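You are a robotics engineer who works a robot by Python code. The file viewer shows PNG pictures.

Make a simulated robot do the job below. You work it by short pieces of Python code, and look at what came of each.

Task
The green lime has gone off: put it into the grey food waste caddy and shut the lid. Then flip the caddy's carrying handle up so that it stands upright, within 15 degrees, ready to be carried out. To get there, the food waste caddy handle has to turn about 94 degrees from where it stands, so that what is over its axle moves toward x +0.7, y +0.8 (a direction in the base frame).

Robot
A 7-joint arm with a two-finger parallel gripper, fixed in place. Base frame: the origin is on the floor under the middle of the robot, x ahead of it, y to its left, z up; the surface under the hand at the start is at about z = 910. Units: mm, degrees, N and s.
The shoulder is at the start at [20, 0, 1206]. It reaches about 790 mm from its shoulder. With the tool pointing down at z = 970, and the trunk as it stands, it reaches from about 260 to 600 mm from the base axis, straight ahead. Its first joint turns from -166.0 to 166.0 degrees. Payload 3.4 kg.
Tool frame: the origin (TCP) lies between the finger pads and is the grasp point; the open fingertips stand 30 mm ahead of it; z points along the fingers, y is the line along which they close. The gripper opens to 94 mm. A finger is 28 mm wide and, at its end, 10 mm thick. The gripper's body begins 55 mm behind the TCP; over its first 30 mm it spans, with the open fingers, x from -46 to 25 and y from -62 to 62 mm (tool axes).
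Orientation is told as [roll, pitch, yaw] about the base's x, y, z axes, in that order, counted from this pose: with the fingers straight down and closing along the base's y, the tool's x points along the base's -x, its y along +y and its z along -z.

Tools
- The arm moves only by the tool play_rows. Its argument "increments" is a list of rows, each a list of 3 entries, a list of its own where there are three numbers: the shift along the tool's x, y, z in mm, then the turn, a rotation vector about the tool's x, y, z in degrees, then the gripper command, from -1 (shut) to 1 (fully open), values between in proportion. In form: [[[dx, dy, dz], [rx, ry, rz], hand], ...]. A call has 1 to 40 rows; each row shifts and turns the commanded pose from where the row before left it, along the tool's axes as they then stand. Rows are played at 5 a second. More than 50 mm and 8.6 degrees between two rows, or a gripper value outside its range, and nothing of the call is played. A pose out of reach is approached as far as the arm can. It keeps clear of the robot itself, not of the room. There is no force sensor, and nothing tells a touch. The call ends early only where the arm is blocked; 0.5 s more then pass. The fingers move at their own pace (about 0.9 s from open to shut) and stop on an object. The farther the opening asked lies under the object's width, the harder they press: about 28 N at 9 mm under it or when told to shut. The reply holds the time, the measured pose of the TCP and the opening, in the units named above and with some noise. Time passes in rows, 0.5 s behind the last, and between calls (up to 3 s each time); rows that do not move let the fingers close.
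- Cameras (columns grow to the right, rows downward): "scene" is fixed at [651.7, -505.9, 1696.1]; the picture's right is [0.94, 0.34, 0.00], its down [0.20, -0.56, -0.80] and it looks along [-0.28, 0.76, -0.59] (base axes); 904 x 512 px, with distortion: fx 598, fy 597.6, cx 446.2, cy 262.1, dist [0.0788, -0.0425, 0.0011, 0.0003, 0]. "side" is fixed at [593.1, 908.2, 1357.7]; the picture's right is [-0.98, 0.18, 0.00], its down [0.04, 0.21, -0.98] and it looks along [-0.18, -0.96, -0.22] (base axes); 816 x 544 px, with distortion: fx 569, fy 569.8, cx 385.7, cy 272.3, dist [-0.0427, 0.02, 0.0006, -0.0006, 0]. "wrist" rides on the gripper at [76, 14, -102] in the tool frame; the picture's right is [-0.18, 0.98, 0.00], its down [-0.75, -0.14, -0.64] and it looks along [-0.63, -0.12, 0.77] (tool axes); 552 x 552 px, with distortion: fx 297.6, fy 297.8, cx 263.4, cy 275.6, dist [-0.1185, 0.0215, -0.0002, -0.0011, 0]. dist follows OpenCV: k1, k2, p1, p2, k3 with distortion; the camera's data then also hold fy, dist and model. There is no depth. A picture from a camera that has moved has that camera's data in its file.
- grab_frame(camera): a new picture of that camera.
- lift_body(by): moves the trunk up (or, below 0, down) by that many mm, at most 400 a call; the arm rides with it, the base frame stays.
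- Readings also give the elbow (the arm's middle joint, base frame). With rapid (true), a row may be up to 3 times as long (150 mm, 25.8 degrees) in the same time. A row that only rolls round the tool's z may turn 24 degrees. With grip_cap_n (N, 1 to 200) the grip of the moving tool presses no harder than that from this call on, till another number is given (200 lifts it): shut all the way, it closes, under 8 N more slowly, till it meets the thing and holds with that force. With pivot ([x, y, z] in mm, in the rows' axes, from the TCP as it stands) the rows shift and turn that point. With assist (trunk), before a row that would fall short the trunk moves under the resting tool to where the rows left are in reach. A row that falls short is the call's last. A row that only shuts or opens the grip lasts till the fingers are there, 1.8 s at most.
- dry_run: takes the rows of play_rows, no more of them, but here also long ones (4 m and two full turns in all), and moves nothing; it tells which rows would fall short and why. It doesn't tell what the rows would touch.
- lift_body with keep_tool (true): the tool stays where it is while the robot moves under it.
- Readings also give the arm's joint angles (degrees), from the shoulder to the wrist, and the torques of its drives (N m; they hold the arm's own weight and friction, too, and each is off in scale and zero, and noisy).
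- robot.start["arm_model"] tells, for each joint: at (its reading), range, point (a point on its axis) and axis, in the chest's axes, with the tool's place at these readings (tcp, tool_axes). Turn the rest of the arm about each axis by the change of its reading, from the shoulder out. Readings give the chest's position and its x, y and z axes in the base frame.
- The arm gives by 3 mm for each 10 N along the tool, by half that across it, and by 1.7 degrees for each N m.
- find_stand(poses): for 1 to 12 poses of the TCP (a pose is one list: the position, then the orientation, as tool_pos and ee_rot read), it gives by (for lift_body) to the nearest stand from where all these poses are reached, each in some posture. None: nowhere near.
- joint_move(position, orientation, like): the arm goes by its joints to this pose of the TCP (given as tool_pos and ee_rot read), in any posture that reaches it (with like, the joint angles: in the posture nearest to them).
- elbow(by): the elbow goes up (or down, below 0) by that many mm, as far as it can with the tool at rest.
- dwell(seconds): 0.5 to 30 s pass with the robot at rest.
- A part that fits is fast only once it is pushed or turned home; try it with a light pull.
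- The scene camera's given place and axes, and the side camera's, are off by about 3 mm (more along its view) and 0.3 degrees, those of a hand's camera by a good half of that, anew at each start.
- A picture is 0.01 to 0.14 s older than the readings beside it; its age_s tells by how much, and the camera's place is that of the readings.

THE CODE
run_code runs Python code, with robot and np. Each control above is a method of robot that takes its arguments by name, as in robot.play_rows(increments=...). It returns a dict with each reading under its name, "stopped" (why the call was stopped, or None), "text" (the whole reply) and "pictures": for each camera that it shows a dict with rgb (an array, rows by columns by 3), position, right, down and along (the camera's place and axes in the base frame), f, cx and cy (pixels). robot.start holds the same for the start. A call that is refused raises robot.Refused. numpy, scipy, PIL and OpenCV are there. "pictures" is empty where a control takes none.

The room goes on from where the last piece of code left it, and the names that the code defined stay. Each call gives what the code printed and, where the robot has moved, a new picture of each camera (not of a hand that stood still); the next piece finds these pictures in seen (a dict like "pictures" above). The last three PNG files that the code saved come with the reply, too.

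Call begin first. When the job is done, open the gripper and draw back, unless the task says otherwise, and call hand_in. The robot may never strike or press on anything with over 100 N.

Request:
begin()

```text
The code runs in /workdir/runs/start0.
time_s: 0.0
tool_pos: [320.0, -132.3, 1336.9]
ee_rot: [0.0, 0.0, 0.1]
finger_gap: 94.0
joint angles: [22.5, 6.2, -3.2, 86.7, -6.9, 87.1, -18.7]
joint torques: [-0.19, -7.76, -0.31, -5.34, 0.01, -0.08, -0.01]
elbow: [82.0, -28.5, 1521.9]
trunk travel left (down, up): [-325.0, 61.0]
chest position: [0.4, 0.6, 1204.7]
chest axes: [[1.0, -0.0002, -0.001], [0.0002, 1.0, -0.0004], [0.001, 0.0004, 1.0]]
at 0 s; pictures: scene, wrist, side
```

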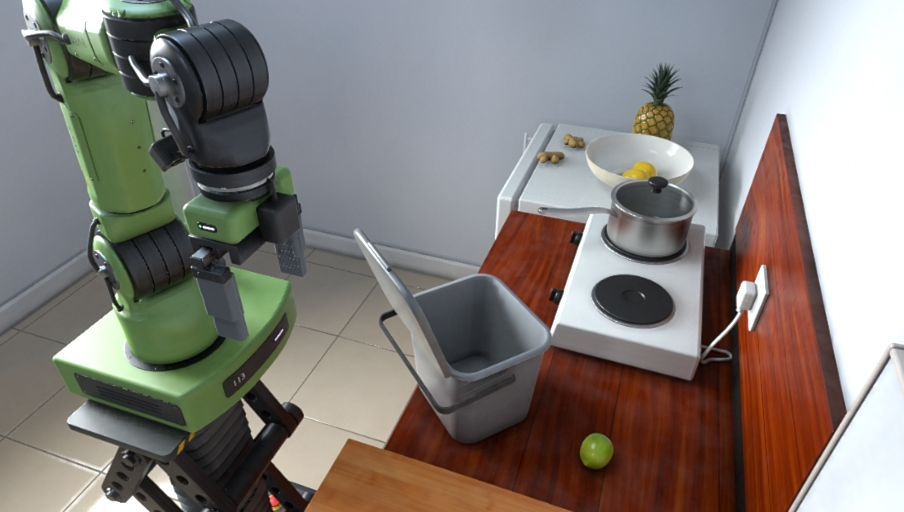

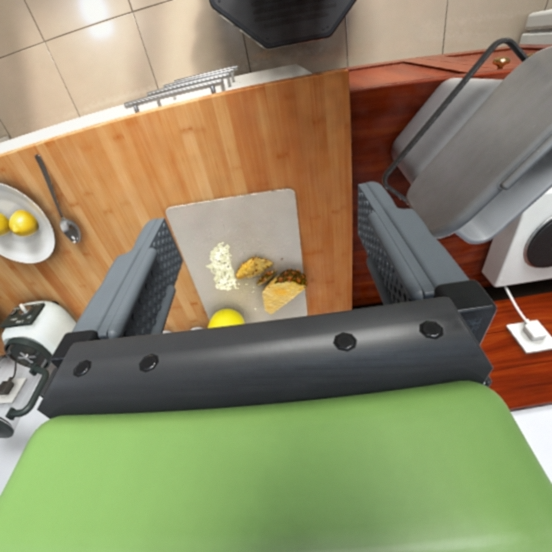

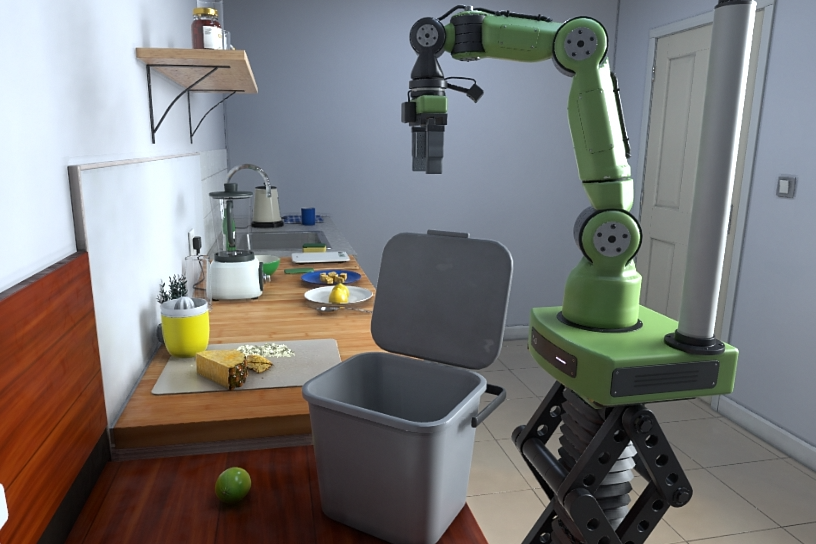

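```python
import cv2, json
from PIL import Image
from scipy.spatial.transform import Rotation as Rot
s=robot.start
print(s.keys())
print(s['arm_model'])
for k,v in s['pictures'].items():
    print(k,{a:(b if a!='rgb' else b.shape) for a,b in v.items()})
def crop(pic,x0,y0,x1,y1,sc,name):
    im=Image.fromarray(pic['rgb'][y0:y1,x0:x1]).resize((int((x1-x0)*sc),int((y1-y0)*sc)),Image.BICUBIC)
    im.save(name)
crop(s['pictures']['scene'],330,210,650,490,3.5,'a.png')
crop(s['pictures']['side'],190,210,540,544,3,'b.png')
crop(s['pictures']['wrist'],352,20,552,280,4,'c.png')
```

```text
dict_keys(['stopped', 'text', 'time_s', 'tool_pos', 'ee_rot', 'finger_gap', 'joint angles', 'joint torques', 'elbow', 'trunk travel left (down, up)', 'chest position', 'chest axes', 'pictures', 'arm_model'])
{'at': [22.48, 6.17, -3.2, 86.73, -6.94, 87.08, -18.72], 'range': [[-164.0, 164.0], [-84.0, 118.0], [-147.0, 147.0], [2.0, 147.0], [-84.0, 84.0], [-115.0, 115.0], [-172.0, 172.0]], 'point': [[19.0, -0.4, -153.5], [18.9, -0.4, 0.8], [28.4, -4.4, 96.8], [81.4, -28.6, 317.2], [249.8, -109.4, 342.4], [317.7, -132.4, 338.8], [317.8, -132.4, 268.8]], 'axis': [[0.001, 0.0004, -1.0], [0.3823, 0.924, 0.0007], [0.0984, -0.0415, 0.9943], [0.433, 0.9014, -0.0053], [-0.0472, 0.0168, -0.9987], [0.3211, 0.947, 0.0008], [0.001, 0.0005, -1.0]], 'slides': [False, False, False, False, False, False, False], 'tcp': [317.9, -132.3, 133.8], 'tool_axes': [[-1.0, 0.0002, -0.001], [0.0002, 1.0, 0.0005], [0.001, 0.0005, -1.0]]}
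scene {'position': array([ 651.7, -505.9, 1696.1]), 'right': array([0.9394, 0.3427, 0.    ]), 'down': array([ 0.2037, -0.5584, -0.8042]), 'along': array([-0.2756,  0.7555, -0.5944]), 'f': 598.0, 'cx': 446.2, 'cy': 262.1, 'fy': 597.6, 'dist': array([ 0.0788, -0.0425,  0.0011,  0.0003,  0.    ]), 'model': 'radial', 'age_s': 0.024, 'rgb': (512, 904, 3)}
wrist {'position': array([ 244.8, -119.1, 1440.6]), 'right': array([1.848e-01, 9.828e-01, 7.000e-04]), 'down': array([ 0.7542, -0.1423,  0.641 ]), 'along': array([ 0.6301, -0.1178, -0.7675]), 'f': 297.6, 'cx': 263.4, 'cy': 275.6, 'fy': 297.8, 'dist': array([-0.1185,  0.0215, -0.0002, -0.0011,  0.    ]), 'model': 'radial', 'age_s': 0.034, 'rgb': (552, 552, 3)}
side {'position': array([ 593.1,  908.2, 1357.7]), 'right': array([-0.9829,  0.1844,  0.    ]), 'down': array([ 0.0403,  0.2149, -0.9758]), 'along': array([-0.1799, -0.9591, -0.2187]), 'f': 569.0, 'cx': 385.7, 'cy': 272.3, 'fy': 569.8, 'dist': array([-0.0427,  0.02  ,  0.0006, -0.0006,  0.    ]), 'model': 'radial', 'age_s': 0.048, 'rgb': (544, 816, 3)}
at 0 s; pictures: a.png, b.png, c.png
```

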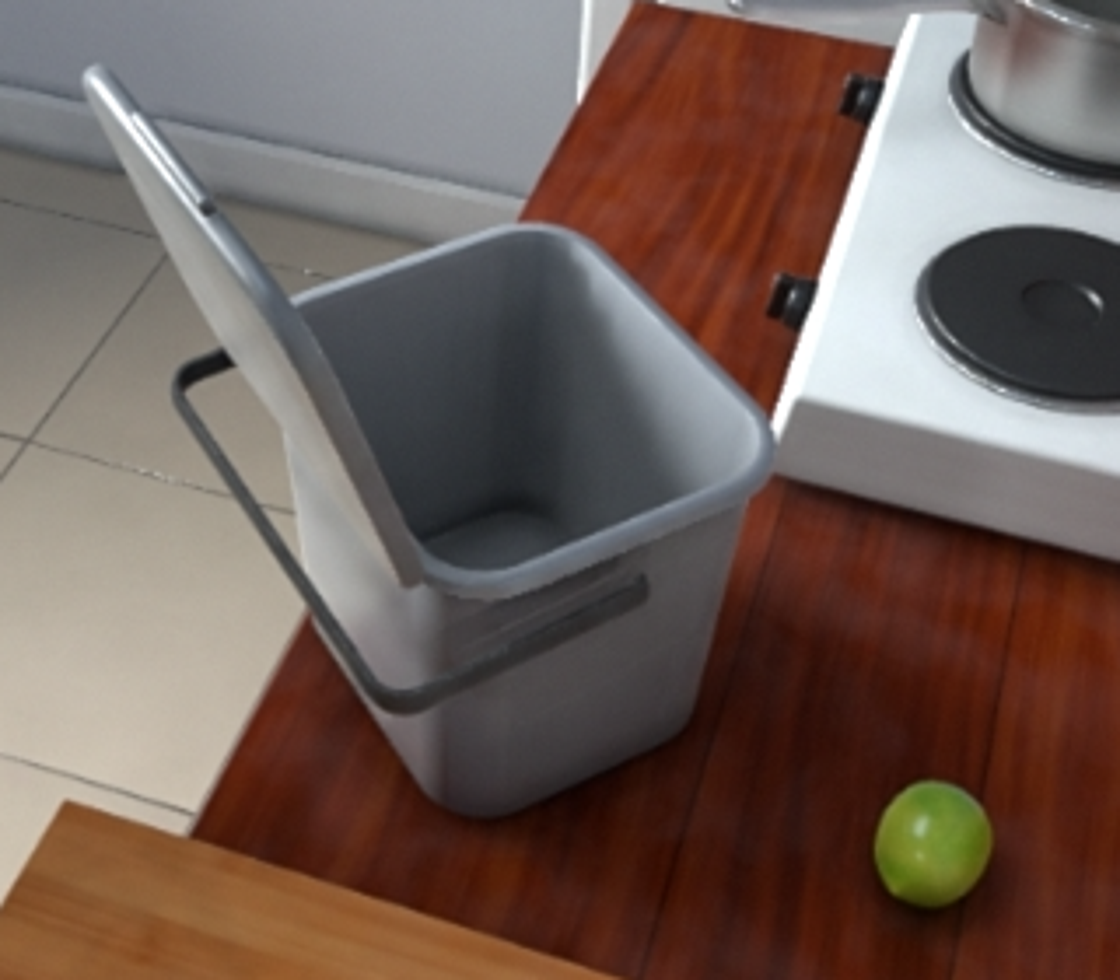

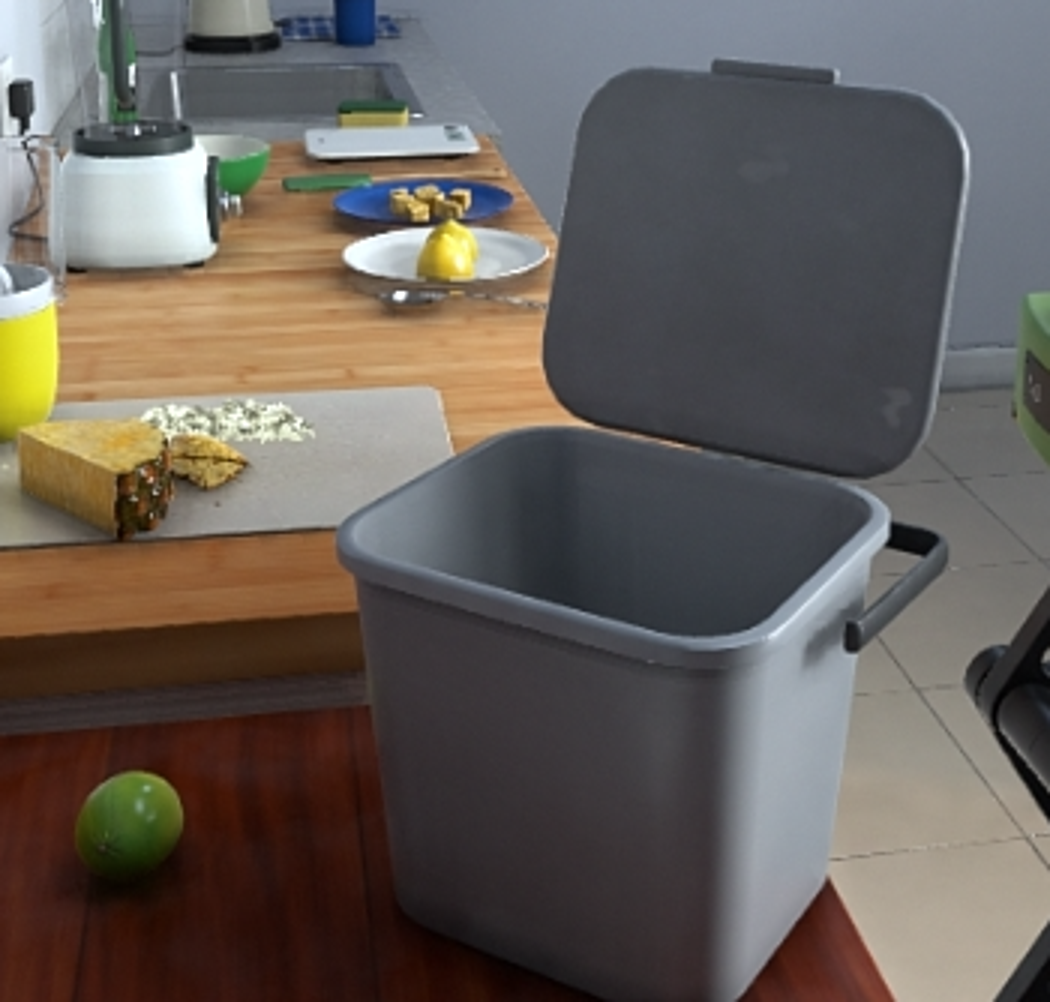

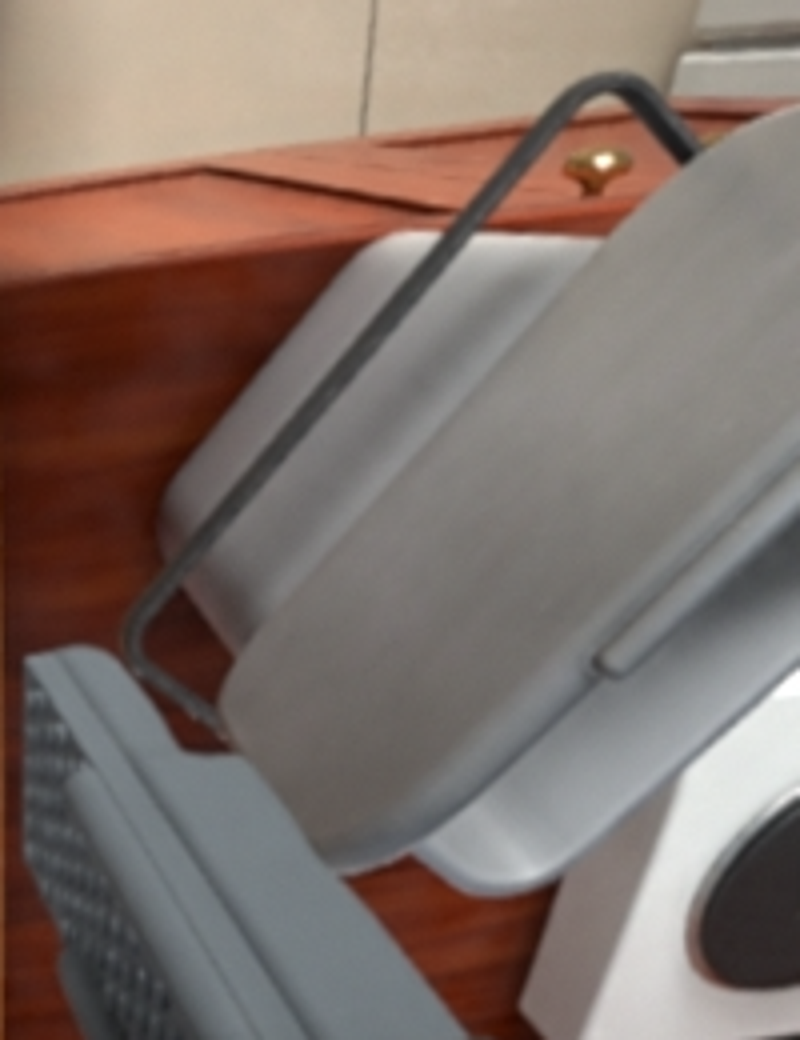

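```python
def K(p): return np.array([[p['f'],0,p['cx']],[0,p['fy'],p['cy']],[0,0,1.]])
def Rc(p): return np.array([p['right'],p['down'],p['along']])
def ray(p,uv):
    n=cv2.undistortPointsIter(np.array([[uv]],float),K(p),np.array(p['dist'],float),None,None,(3,100,1e-9))[0,0]
    d=Rc(p).T@np.array([n[0],n[1],1.]); return np.array(p['position'],float),d/np.linalg.norm(d)
def proj(p,X):
    X=np.atleast_2d(np.array(X,float))
    Xc=(X-np.array(p['position']))@Rc(p).T
    uv,_=cv2.projectPoints(Xc,np.zeros(3),np.zeros(3),K(p),np.array(p['dist'],float))
    return uv[:,0]
def tri(*obs):
    A=np.zeros((3,3));b=np.zeros(3);rs=[]
    for p,uv in obs:
        o,d=ray(p,uv);M=np.eye(3)-np.outer(d,d);A+=M;b+=M@o;rs.append((o,M))
    X=np.linalg.solve(A,b)
    return X.round(1),[round(float(np.linalg.norm(M@(X-o))),1) for o,M in rs]
def onz(p,uv,z):
    o,d=ray(p,uv);return (o+d*(z-o[2])/d[2]).round(1)
P0=s['pictures'];S,D,W=P0['scene'],P0['side'],P0['wrist']
a=lambda x,y:(330+(x+.5)/3.5-.5,210+(y+.5)/3.5-.5)
b=lambda x,y:(190+(x+.5)/3-.5,210+(y+.5)/3-.5)
c=lambda x,y:(352+(x+.5)/4-.5,20+(y+.5)/4-.5)
print('lime',tri((S,a(933,844)),(D,b(129,826))))
print('tab end (+x)',tri((S,a(208,208)),(D,b(714,66)),(W,c(607,665))))
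print('tab end (-x)',tri((S,a(133,113)),(D,b(838,76))))
print('handle corner -x',tri((S,a(182,385)),(D,b(938,545)),(W,c(607,82))))
print('handle corner +x',tri((S,a(400,703)),(W,c(135,640))))
for z in (1010,1020,1030,1040,1050):
    print(z,onz(S,a(640,590),z),onz(D,b(853,636),z))
```

```text
lime (array([674.3, 142.3, 874.4]), [2.5, 2.5])
tab end (+x) (array([ 366.3,   56.7, 1224.2]), [2.0, 1.4, 1.8])
tab end (-x) (array([ 314.4,  100. , 1225.2]), [0.4, 0.4])
handle corner -x (array([ 281.8,  180.5, 1005.1]), [2.3, 1.2, 2.7])
handle corner +x (array([450.5,  36.7, 998.5]), [0.5, 0.5])
1010 [ 530.5  121.1 1010. ] [ 357.3  269.1 1010. ]
1020 [ 532.2  111.9 1020. ] [ 364.   287.5 1020. ]
1030 [ 534.   102.8 1030. ] [ 370.8  305.8 1030. ]
1040 [ 535.8   93.7 1040. ] [ 377.6  324.2 1040. ]
1050 [ 537.5   84.5 1050. ] [ 384.4  342.6 1050. ]
at 0 s; pictures: none, as the robot has not moved
```

```python
R0=np.diag([-1.,1,-1])
def R_of(e): return Rot.from_euler('xyz',e,degrees=True).as_matrix()@R0
def e_of(R): return Rot.from_matrix(R@R0.T).as_euler('xyz',degrees=True)
st={'r':s,'g':1.0}
def upd(r):
    st['r']=r; return r
def cur():
    r=st['r'];return np.array(r['tool_pos'],float),R_of(r['ee_rot'])
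def show(r=None):
    r=r or st['r']
    print({k:r[k] for k in ('stopped','time_s','tool_pos','ee_rot','finger_gap','joint angles','joint torques','elbow','trunk travel left (down, up)') if k in r})
def rows_for(wps,mm=25,deg=6,start=None):
    p,R=start if start is not None else cur(); rows=[]
    for (q,Q,g) in wps:
        q=np.array(q,float)
        rv=Rot.from_matrix(R.T@Q).as_rotvec()
        n=max(1,int(np.ceil(max(np.linalg.norm(q-p)/mm,np.degrees(np.linalg.norm(rv))/deg))))
        dp=(q-p)/n;dR=Rot.from_rotvec(rv/n).as_matrix()
        for i in range(n):
            rows.append([(R.T@dp).tolist(),np.degrees(rv/n).tolist(),float(g)])
            R=R@dR
        p=q
    return rows
def play(rows,**kw):
    for i in range(0,len(rows),40):
        r=upd(robot.play_rows(increments=rows[i:i+40],**kw))
        if r['stopped']: print('STOP',r['text']);break
    return r
def go(q,Q=None,g=None,mm=25,deg=6,**kw):
    if Q is None: Q=cur()[1]
    if g is not None: st['g']=g
    r=play(rows_for([(q,Q,st['g'])],mm,deg),**kw);show();return r
def dry(wps,start=None):
    r=robot.dry_run(increments=rows_for(wps,50,8.5,start));print(r['text']);return r
for pitch in (-25,-35,-45):
    print(pitch,R_of([0,pitch,12])[:,2].round(2),robot.find_stand(poses=[[674,142,874,0,pitch,12]])['text'])
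dry([([520,60,1330],R_of([0,0,12]),1)])
```

```text
-25 [ 0.41  0.09 -0.91] by: None
-35 [ 0.56  0.12 -0.82] by: -200.0
-45 [ 0.69  0.15 -0.71] by: -200.0
would fall short: row 6 (row 6: the arm would meet the robot's body; short by 36.0 mm and 2.0 degrees; the last pose is in reach with the trunk moved by 50.0 mm; with assist the robot looks for a place from which the rows are in reach)
at 0 s; pictures: scene, wrist, side
```

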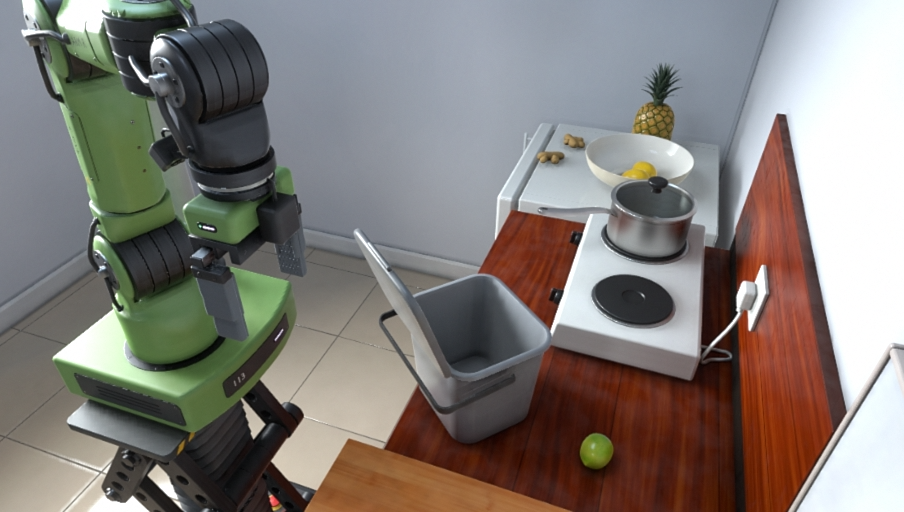

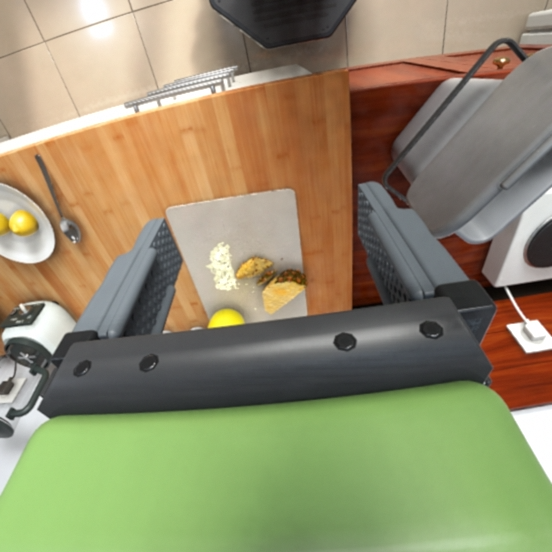

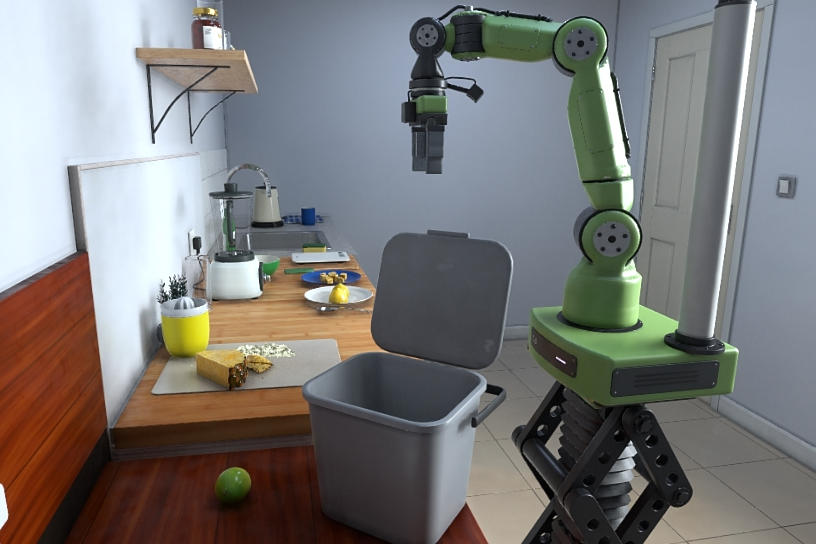

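```python
views=[]
def snap(cam='wrist'):
    r=robot.grab_frame(camera=cam);p=r['pictures'][cam];return p
dry([([400,60,1345],R_of([0,-15,20]),1)])
go([400,60,1345],R_of([0,-15,20]))
V1=snap();Image.fromarray(V1['rgb']).resize((1104,1104),Image.BICUBIC).save('a.png')
```

```text
every row is in reach
{'stopped': None, 'time_s': 3.0, 'tool_pos': [399.2, 59.2, 1347.4], 'ee_rot': [0.0, -14.8, 19.8], 'finger_gap': 94.0, 'joint angles': [9.1, 7.2, 17.7, 85.2, -3.2, 73.3, -8.3], 'joint torques': [-0.1, -7.73, 0.24, -5.41, -0.04, -0.34, 0.05], 'elbow': [94.2, -2.2, 1522.8], 'trunk travel left (down, up)': [-325.0, 61.0]}
at 3 s; pictures: scene, wrist, side, a.png
```

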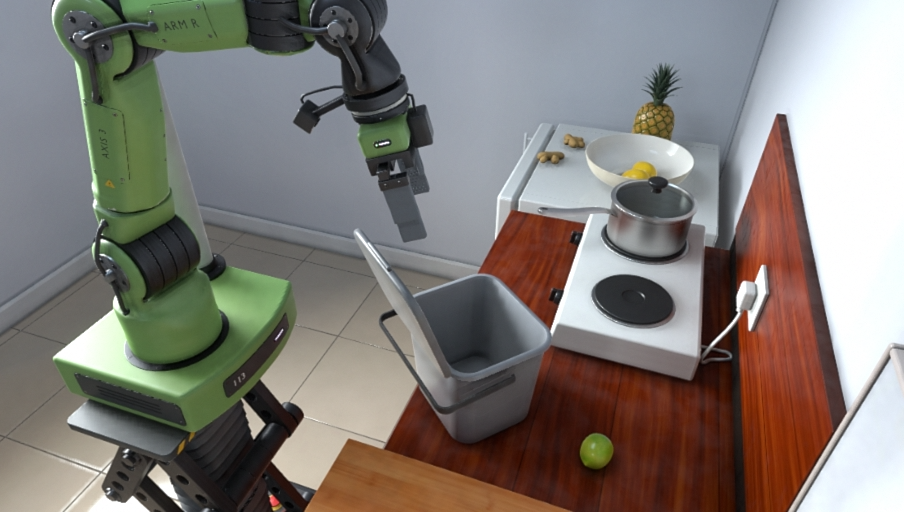

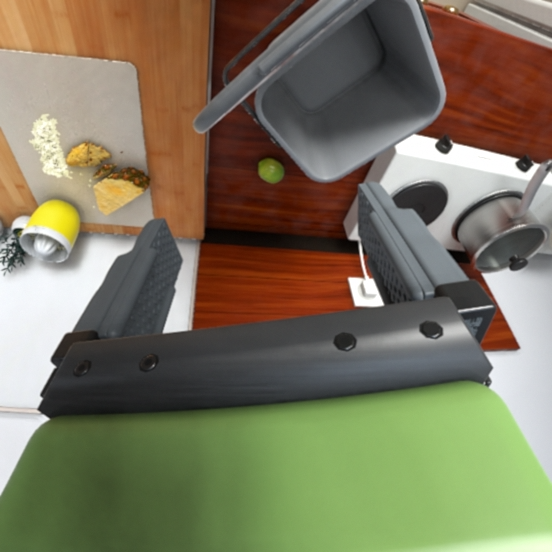

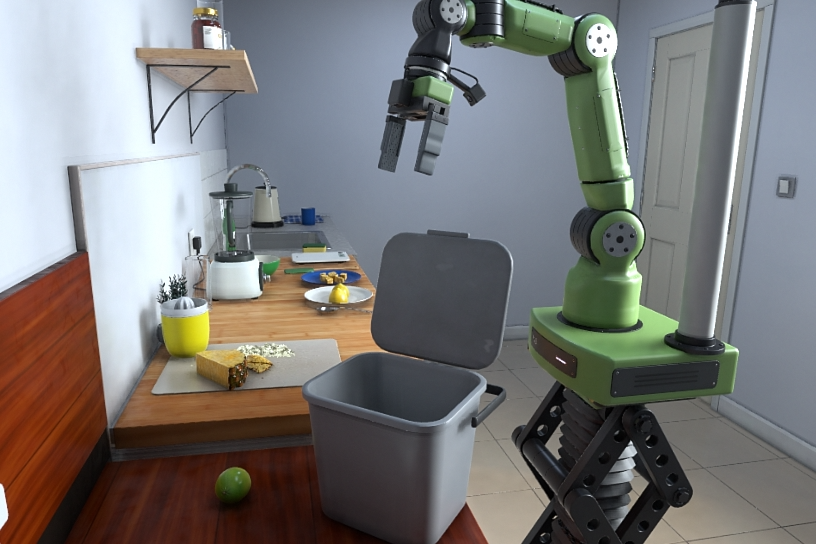

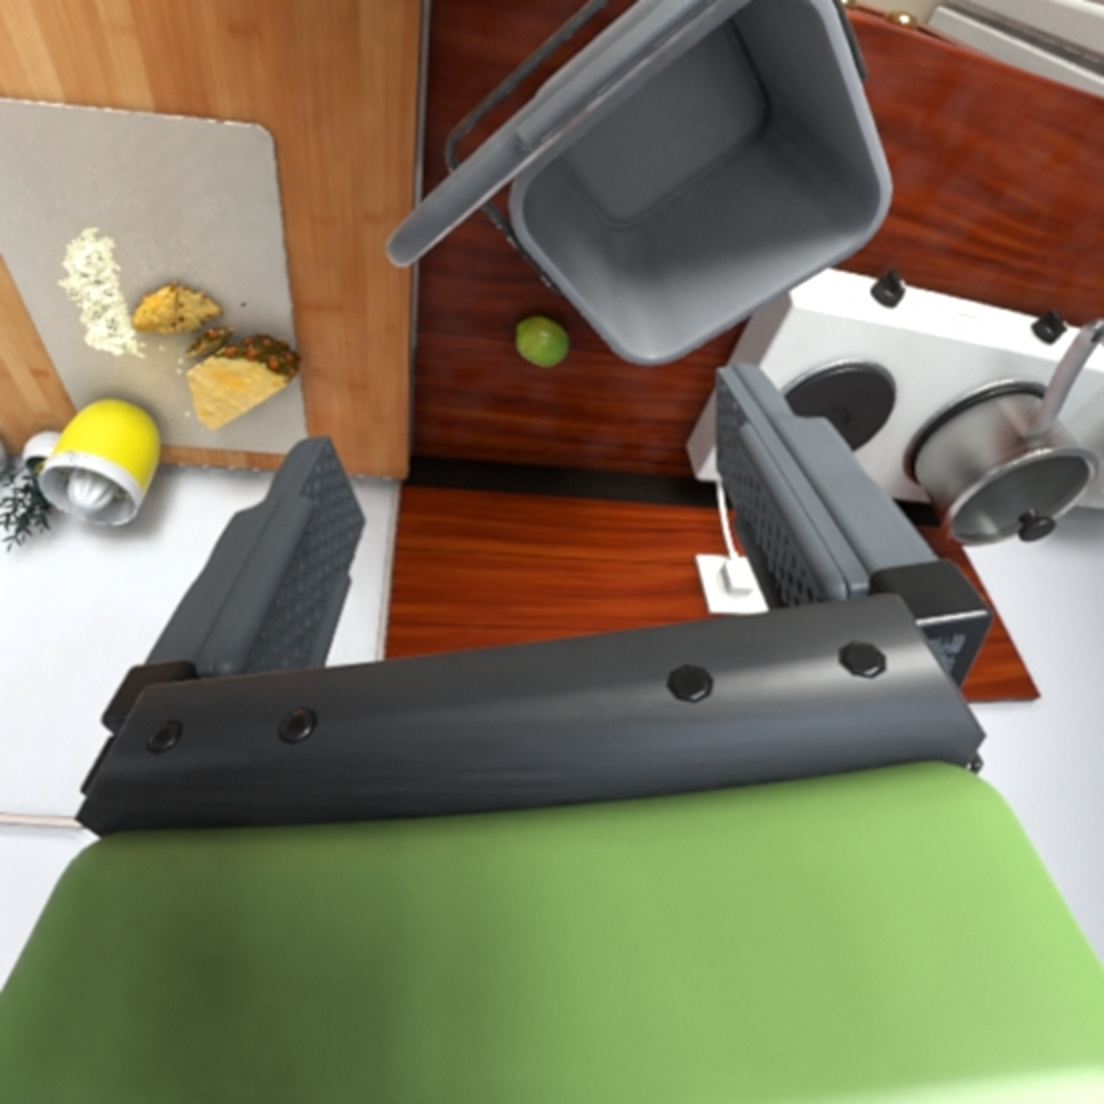

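```python
from scipy.optimize import least_squares
d=lambda x,y:((x+.5)/2-.5,(y+.5)/2-.5)
print('lime',tri((S,a(933,844)),(D,b(129,826)),(V1,d(541,341))))
print('tab',tri((S,a(208,208)),(D,b(714,66)),(W,c(607,665)),(V1,d(520,140))))
print('pivot+',tri((S,a(645,588)),(V1,d(556,291))))
print('pivot-',tri((D,b(850,636)),(V1,d(864,76))))
def rrect(ha,hb,r,n=12):
    pts=[]
    for k,(sx,sy) in enumerate([(1,1),(-1,1),(-1,-1),(1,-1)]):
        for t in np.linspace(0,np.pi/2,n):
            an=k*np.pi/2+t;pts.append((sx*(ha-r)+r*np.cos(an),sy*(hb-r)+r*np.sin(an)))
    pts.append(pts[0]);return np.array(pts)
def dens(P,step=3):
    out=[]
    for p,q in zip(P[:-1],P[1:]):
        n=max(1,int(np.linalg.norm(q-p)/step));out+= [p+(q-p)*i/n for i in range(n)]
    return np.array(out+[P[-1]])
def frame(x):
    an=np.radians(x[2]);u=np.array([np.cos(an),np.sin(an),0]);v=np.array([u[1],-u[0],0]);return np.array([x[0],x[1],0]),u,v
Z=np.array([0,0,1.])
def rim(x):
    C,u,v=frame(x);q=rrect(x[3],x[4],x[5]);return C+q[:,:1]*v+q[:,1:]*u+x[6]*Z
def dpoly(uv,P):
    A=P[:-1];B=P[1:];t=np.clip(((uv-A)*(B-A)).sum(1)/(((B-A)**2).sum(1)+1e-9),0,1)
    return np.linalg.norm(A+t[:,None]*(B-A)-uv,axis=1).min()
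obs=[(S,[a(*p) for p in [(300,296),(400,259),(500,225),(545,224),(590,243),(680,328),(760,408),(775,445),(755,480),(650,526),(540,575),(480,586),(435,573)]]),
(D,[b(*p) for p in [(337,542),(355,512),(430,470),(510,431),(560,426),(700,451),(840,479),(890,515),(840,579),(770,645),(700,655),(550,616),(380,570)]]),
(V1,[d(*p) for p in [(510,200),(520,245),(570,305),(620,357),(655,364),(750,315),(860,250),(890,195),(880,140),(850,45)]])]
def res(x): return [dpoly(np.array(uv),proj(p,rim(x))) for p,l in obs for uv in l]
f=least_squares(res,[443,195,49.5,108,88,35,1040]);X=f.x;print(X.round(1),np.round(f.fun,1))
C,U,Vv=frame(X)
def loc(p): p=np.array(p,float)-C;return np.array([p@Vv,p@U,p[2]]).round(1)
def wor(v_,u_,z_): return C+v_*Vv+u_*U+z_*Z
for p in ([366.3,56.7,1224.2],[314.4,100,1225.2],[281.8,180.5,1005.1],[450.5,36.7,998.5],tri((S,a(645,588)),(V1,d(556,291)))[0],tri((D,b(850,636)),(V1,d(864,76)))[0],[674,142,874]): print(loc(p))
print('wood edge',onz(V1,d(421,0),910),onz(V1,d(408,478),910),onz(S,(349,439),910),onz(S,(560,510),910),onz(D,(112,428),910))
print('red edge',onz(S,(386,447),850),onz(S,(512,210),850),onz(V1,d(412,458),850),onz(V1,d(690,478),850))
print('hob',tri((S,(558,325)),(V1,d(790,300))),onz(S,(551,345),850),onz(S,(692,380),850))
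```

```text
lime (array([674.3, 142.5, 874.4]), [2.5, 2.5, 0.2])
tab (array([ 366.4,   56.7, 1224.3]), [2.0, 1.4, 1.9, 0.3])
pivot+ (array([ 533.5,  118.8, 1015.2]), [0.6, 0.6])
pivot- (array([ 359.2,  276.6, 1014. ]), [2.1, 2.1])
[ 445.4  198.    48.7  109.4   95.1   43.8 1038.9] [1.7 1.1 0.8 0.9 1.6 1.2 1.2 1.  0.9 1.  0.2 0.1 0.4 0.5 0.8 0.8 0.7 0.7
 0.7 1.3 0.7 0.  1.8 1.4 0.4 0.1 0.6 0.1 0.7 0.3 0.6 0.7 1.8 0.1 0.2 0.6]
[  33.7 -158.4 1224.2]
[ -33.9 -160.  1225.2]
[-111.5 -121.  1005.1]
[ 110.2 -117.9  998.5]
[ 118.4   -1.4 1015.2]
[-116.7    2.3 1014. ]
[208.8 108.7 874. ]
wood edge [385.8   5.2 910. ] [870.1   5.2 910. ] [304.    2.1 910. ] [637.8  -1.9 910. ] [8.764e+02 5.000e-01 9.100e+02]
red edge [342.9  47.4 850. ] [344.9 852.4 850. ] [895.4   6.6 850. ] [890.  407.3 850. ]
hob (array([560.8, 367.7, 917.1]), [0.3, 0.3]) [551.5 379.5 850. ] [814.5 380.  850. ]
at 3 s; pictures: none, as the robot has not moved
```

```python
AM=s['arm_model'];Q0=np.array(AM['at']);PT=np.array(AM['point']);AX=np.array(AM['axis']);AX/=np.linalg.norm(AX,axis=1)[:,None];RG=np.array(AM['range'])
TCP0=np.array(AM['tcp']);TA=np.array(AM['tool_axes']).T
def rod(k,t):
    Kx=np.array([[0,-k[2],k[1]],[k[2],0,-k[0]],[-k[1],k[0],0]]);return np.eye(3)+np.sin(t)*Kx+(1-np.cos(t))*Kx@Kx
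def fk(q,h):
    R=np.eye(3);t=np.array([0.4,0.6,h]);pts=[]
    for i in range(7):
        pts.append(R@PT[i]+t)
        Ri=rod(AX[i],np.radians(q[i]-Q0[i]));t=t+R@(PT[i]-Ri@PT[i]);R=R@Ri
    return R@TCP0+t,R@TA,np.array(pts)
r=st['r'];p,R,pts=fk(r['joint angles'],r['chest position'][2]);print(p,e_of(R),pts.round(),r['tool_pos'])
def lid_pts(ang):
    g=[(v_,w_) for v_ in np.arange(-110,111,10) for w_ in np.arange(0,196,10) if np.hypot(max(abs(v_)-70,0),max(abs(w_-95)-55,0))<=42]
    return np.array([wor(v_,-95+w_*np.cos(np.radians(ang)),1043+w_*np.sin(np.radians(ang))) for v_,w_ in g])
def handle_pts(ang,L=124):
    # ang: degrees above the backward horizontal
    e=-U*np.cos(np.radians(ang))+Z*np.sin(np.radians(ang));o=wor(0,0,1014)
    return dens(np.array([o-118*Vv,o-118*Vv+L*e,o+118*Vv+L*e,o+118*Vv]),8)
body=np.vstack([dens(C+rrect(109-k*2.2,95-k*2.2,40)@np.array([Vv,U])+(1039-k*21)*Z,10) for k in range(10)])
ENV=np.vstack([lid_pts(109),handle_pts(-5),body])
def segd(P,A,B):
    t=np.clip((P-A)@(B-A)/((B-A)@(B-A)+1e-9),0,1);return np.linalg.norm(A+t[:,None]*(B-A)-P,axis=1)
def caps(q,h):
    p,R,J=fk(q,h);T=lambda *x:p+R@np.array(x,float)
    return [('upper',J[1],J[3],55),('elbow',J[3],J[3],72),('fore',J[3],J[4],50),('j5',J[4],J[5],58),('wrist',J[5],T(0,0,-130),48),
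      ('body',T(-10,-40,-80),T(-10,40,-80),42),('cam',T(85,14,-115),T(60,14,-140),28),
      ('f1',T(0,55,-50),T(0,52,18),16),('f2',T(0,-55,-50),T(0,-52,18),16)]
def clear(q,h,env=None,skip=()):
    env=ENV if env is None else env;o={}
    for n,A,B,r in caps(q,h):
        if n in skip: continue
        dd=segd(env,A,B).min()-r
        for t in np.linspace(0,1,4):
            P=A+t*(B-A)
            dw=np.linalg.norm([max(304-P[0],0),max(P[1]-3,0),max(P[2]-910,0)])-r
            dd=min(dd,dw)
            if n[0]!='f' or n=='fore': dd=min(dd,np.linalg.norm([max(343-P[0],0),max(P[2]-850,0)])-r)
        o[n]=round(dd)
    return o
def draw(pic,polys,name,sc=1,box=None):
    im=pic['rgb'];x0,y0=0,0
    if box: x0,y0,x1,y1=box;im=im[y0:y1,x0:x1]
    im=cv2.resize(np.ascontiguousarray(im),None,fx=sc,fy=sc,interpolation=cv2.INTER_CUBIC)
    for P in polys:
        for u in proj(pic,P):
            if np.all(np.abs(u)<3000): cv2.circle(im,(int(round((u[0]-x0+.5)*sc-.5)),int(round((u[1]-y0+.5)*sc-.5))),1,(255,0,0),-1)
    Image.fromarray(im).save(name)
draw(seen['scene'],[ENV],'a.png',3,(330,210,650,490));draw(seen['side'],[ENV],'b.png',3,(190,210,540,544))
LIME=np.array([674.3,142.5,874.4])
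from scipy.optimize import minimize
rng=np.random.default_rng(0)
out=[]
for tilt in (35,45,55):
  def cons(x):
    p,R,J=fk(x[:7],x[7]*5)
    return np.r_[(p-LIME)/10,R[2,1]*20,(-R[2,2]-np.cos(np.radians(tilt)))*50]
  def ineq(x):
    p,R,J=fk(x[:7],x[7]*5);o=[]
    for n,A,B,r in caps(x[:7],x[7]*5)[:7]: o.append((segd(ENV,A,B).min()-r-x[8])/10)
    for k in (3,4,5): o.append((J[k][2]-910-65-x[8])/10)
    return np.array(o)
  for k in range(4):
    x0=np.r_[rng.uniform(0,30),rng.uniform(50,80),rng.uniform(-20,90),rng.uniform(20,50),rng.uniform(-30,30),30,0,205,0]
    f=minimize(lambda x:-x[8],x0,method='SLSQP',bounds=[(lo+4,hi-4) for lo,hi in RG]+[(880/5,1265/5),(-100,100)],constraints=[{'type':'eq','fun':cons},{'type':'ineq','fun':ineq}],options={'maxiter':150})
    x=f.x;p,R,J=fk(x[:7],x[7]*5)
    print(tilt,f.success,x[:7].round(),round(x[7]*5),round(x[8]),e_of(R).round(),J[3].round(),J[5].round())
```

```text
[ 397.06713433   58.28627096 1348.3755547 ] [  0.17378624 -14.98579006  19.64815021] [[ 1.900e+01  0.000e+00  1.051e+03]
 [ 1.900e+01  0.000e+00  1.205e+03]
 [ 3.100e+01 -2.000e+00  1.301e+03]
 [ 9.300e+01 -1.000e+00  1.521e+03]
 [ 2.770e+02  2.500e+01  1.549e+03]
 [ 3.470e+02  4.000e+01  1.546e+03]
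 [ 3.640e+02  4.600e+01  1.479e+03]] [399.2, 59.2, 1347.4]
35 True [ -2.  84.  -0.  12. -35.  50.  -6.] 1033 -9 [ -0. -35.  42.] [ 343.   13. 1034.] [ 587.   64. 1042.]
35 True [ -2.  84.  -0.  12. -35.  50.  -6.] 1033 -9 [ -0. -35.  42.] [ 343.   13. 1034.] [ 587.   64. 1042.]
35 True [ -2.  84.  -0.  12. -35.  50.  -6.] 1033 -9 [ -0. -35.  42.] [ 343.   13. 1034.] [ 587.   63. 1042.]
35 True [ -2.  84.  -0.  12. -35.  50.  -6.] 1033 -9 [ -0. -35.  42.] [ 343.   13. 1034.] [ 587.   64. 1042.]
45 True [  2.  84.   1.  27. -39.  31. -20.] 1069 12 [ -0. -45.  50.] [ 343.   -9. 1071.] [ 582.   31. 1019.]
45 True [  2.  84.   1.  27. -39.  31. -20.] 1070 12 [ -0. -45.  50.] [ 343.   -9. 1071.] [ 582.   31. 1019.]
45 False [  2.  84.   0.  26. -40.  31. -19.] 1072 12 [ -0. -45.  50.] [ 343.   -8. 1071.] [ 581.   31. 1019.]
45 False [  2.  84.   1.  27. -39.  31. -19.] 1070 12 [ -0. -45.  50.] [ 343.   -9. 1071.] [ 581.   31. 1019.]
55 False [  9.  83.  22.  33. -34.  34. -41.] 1034 17 [ -0. -55.  57.] [ 341.  -38. 1045.] [582.   2. 992.]
55 False [ 11.  82.  32.  42. -21.  31. -53.] 1053 17 [ -0. -55.  55.] [ 339.  -46. 1071.] [577.   6. 992.]
55 True [  9.  86.  23.  35. -31.  30. -44.] 1071 17 [ -0. -55.  55.] [ 341.  -37. 1065.] [578.   5. 992.]
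55 False [  5.  81.   7.  44. -37.  15. -32.] 1076 17 [  0. -55.  49.] [ 342.  -25. 1095.] [565.  15. 992.]
at 3 s; pictures: a.png, b.png
```

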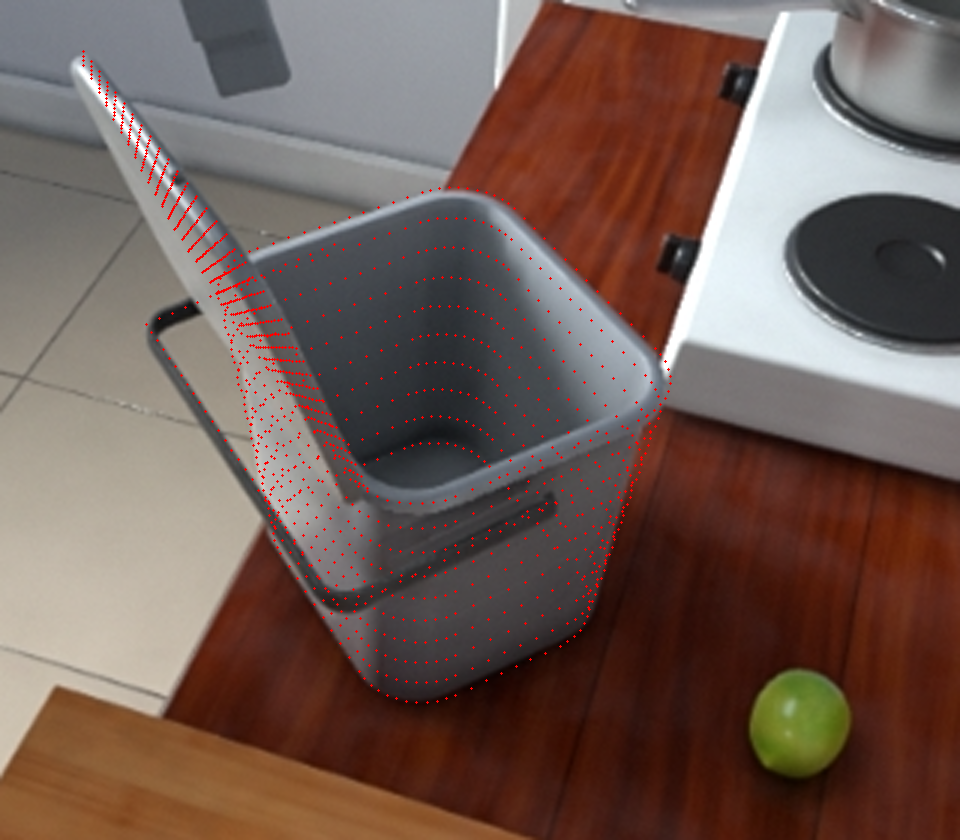

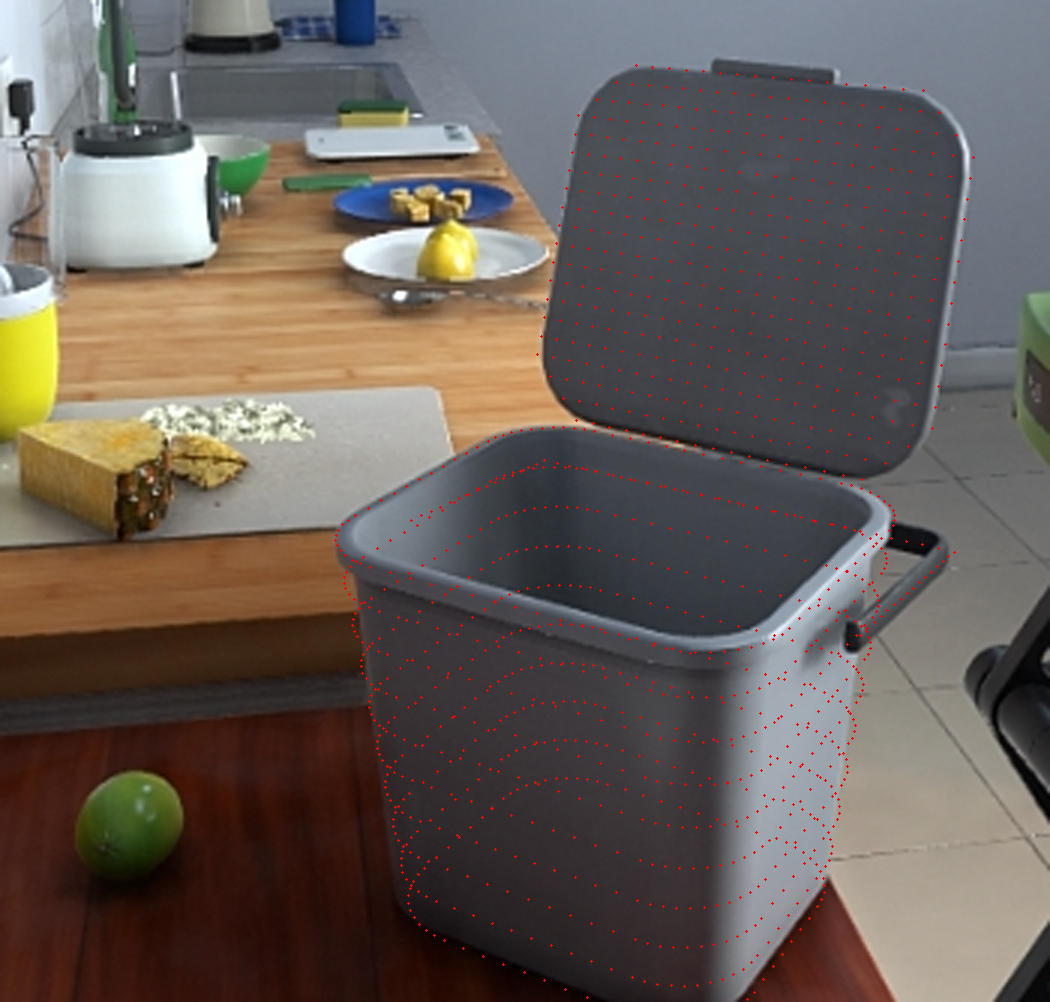

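```python
r=st['r'];p,R,J=fk(r['joint angles'],r['chest position'][2])
def axes(q,h):
    R=np.eye(3);o=[]
    for i in range(7):
        o.append(R@AX[i]);R=R@rod(AX[i],np.radians(q[i]-Q0[i]))
    return np.array(o)
def circ(c_,n,r):
    n=n/np.linalg.norm(n);e=np.cross(n,[.3,.5,.8]);e/=np.linalg.norm(e);f=np.cross(n,e)
    return np.array([c_+r*(np.cos(t)*e+np.sin(t)*f) for t in np.linspace(0,6.283,40)])
def skel(q,h):
    p,R,J=fk(q,h);A=axes(q,h)
    o=[dens(np.vstack([J[1:],p]),10)]
    for i in (1,3,4,5):
        o.append(np.array([J[i]+A[i]*t for t in np.arange(-60,61,10)]))
        o+= [circ(J[i]+A[i]*50,A[i],50),circ(J[i]-A[i]*50,A[i],50)]
    return o
draw(P0['side'],skel(s['joint angles'],1204.7),'a.png',4,(390,0,670,280))
draw(seen['scene'],skel(r['joint angles'],r['chest position'][2]),'b.png',2.8,(40,0,450,320))
draw(P0['scene'],skel(s['joint angles'],1204.7),'c.png',3,(0,0,330,350))
```

```text
at 3 s; pictures: a.png, b.png, c.png
```

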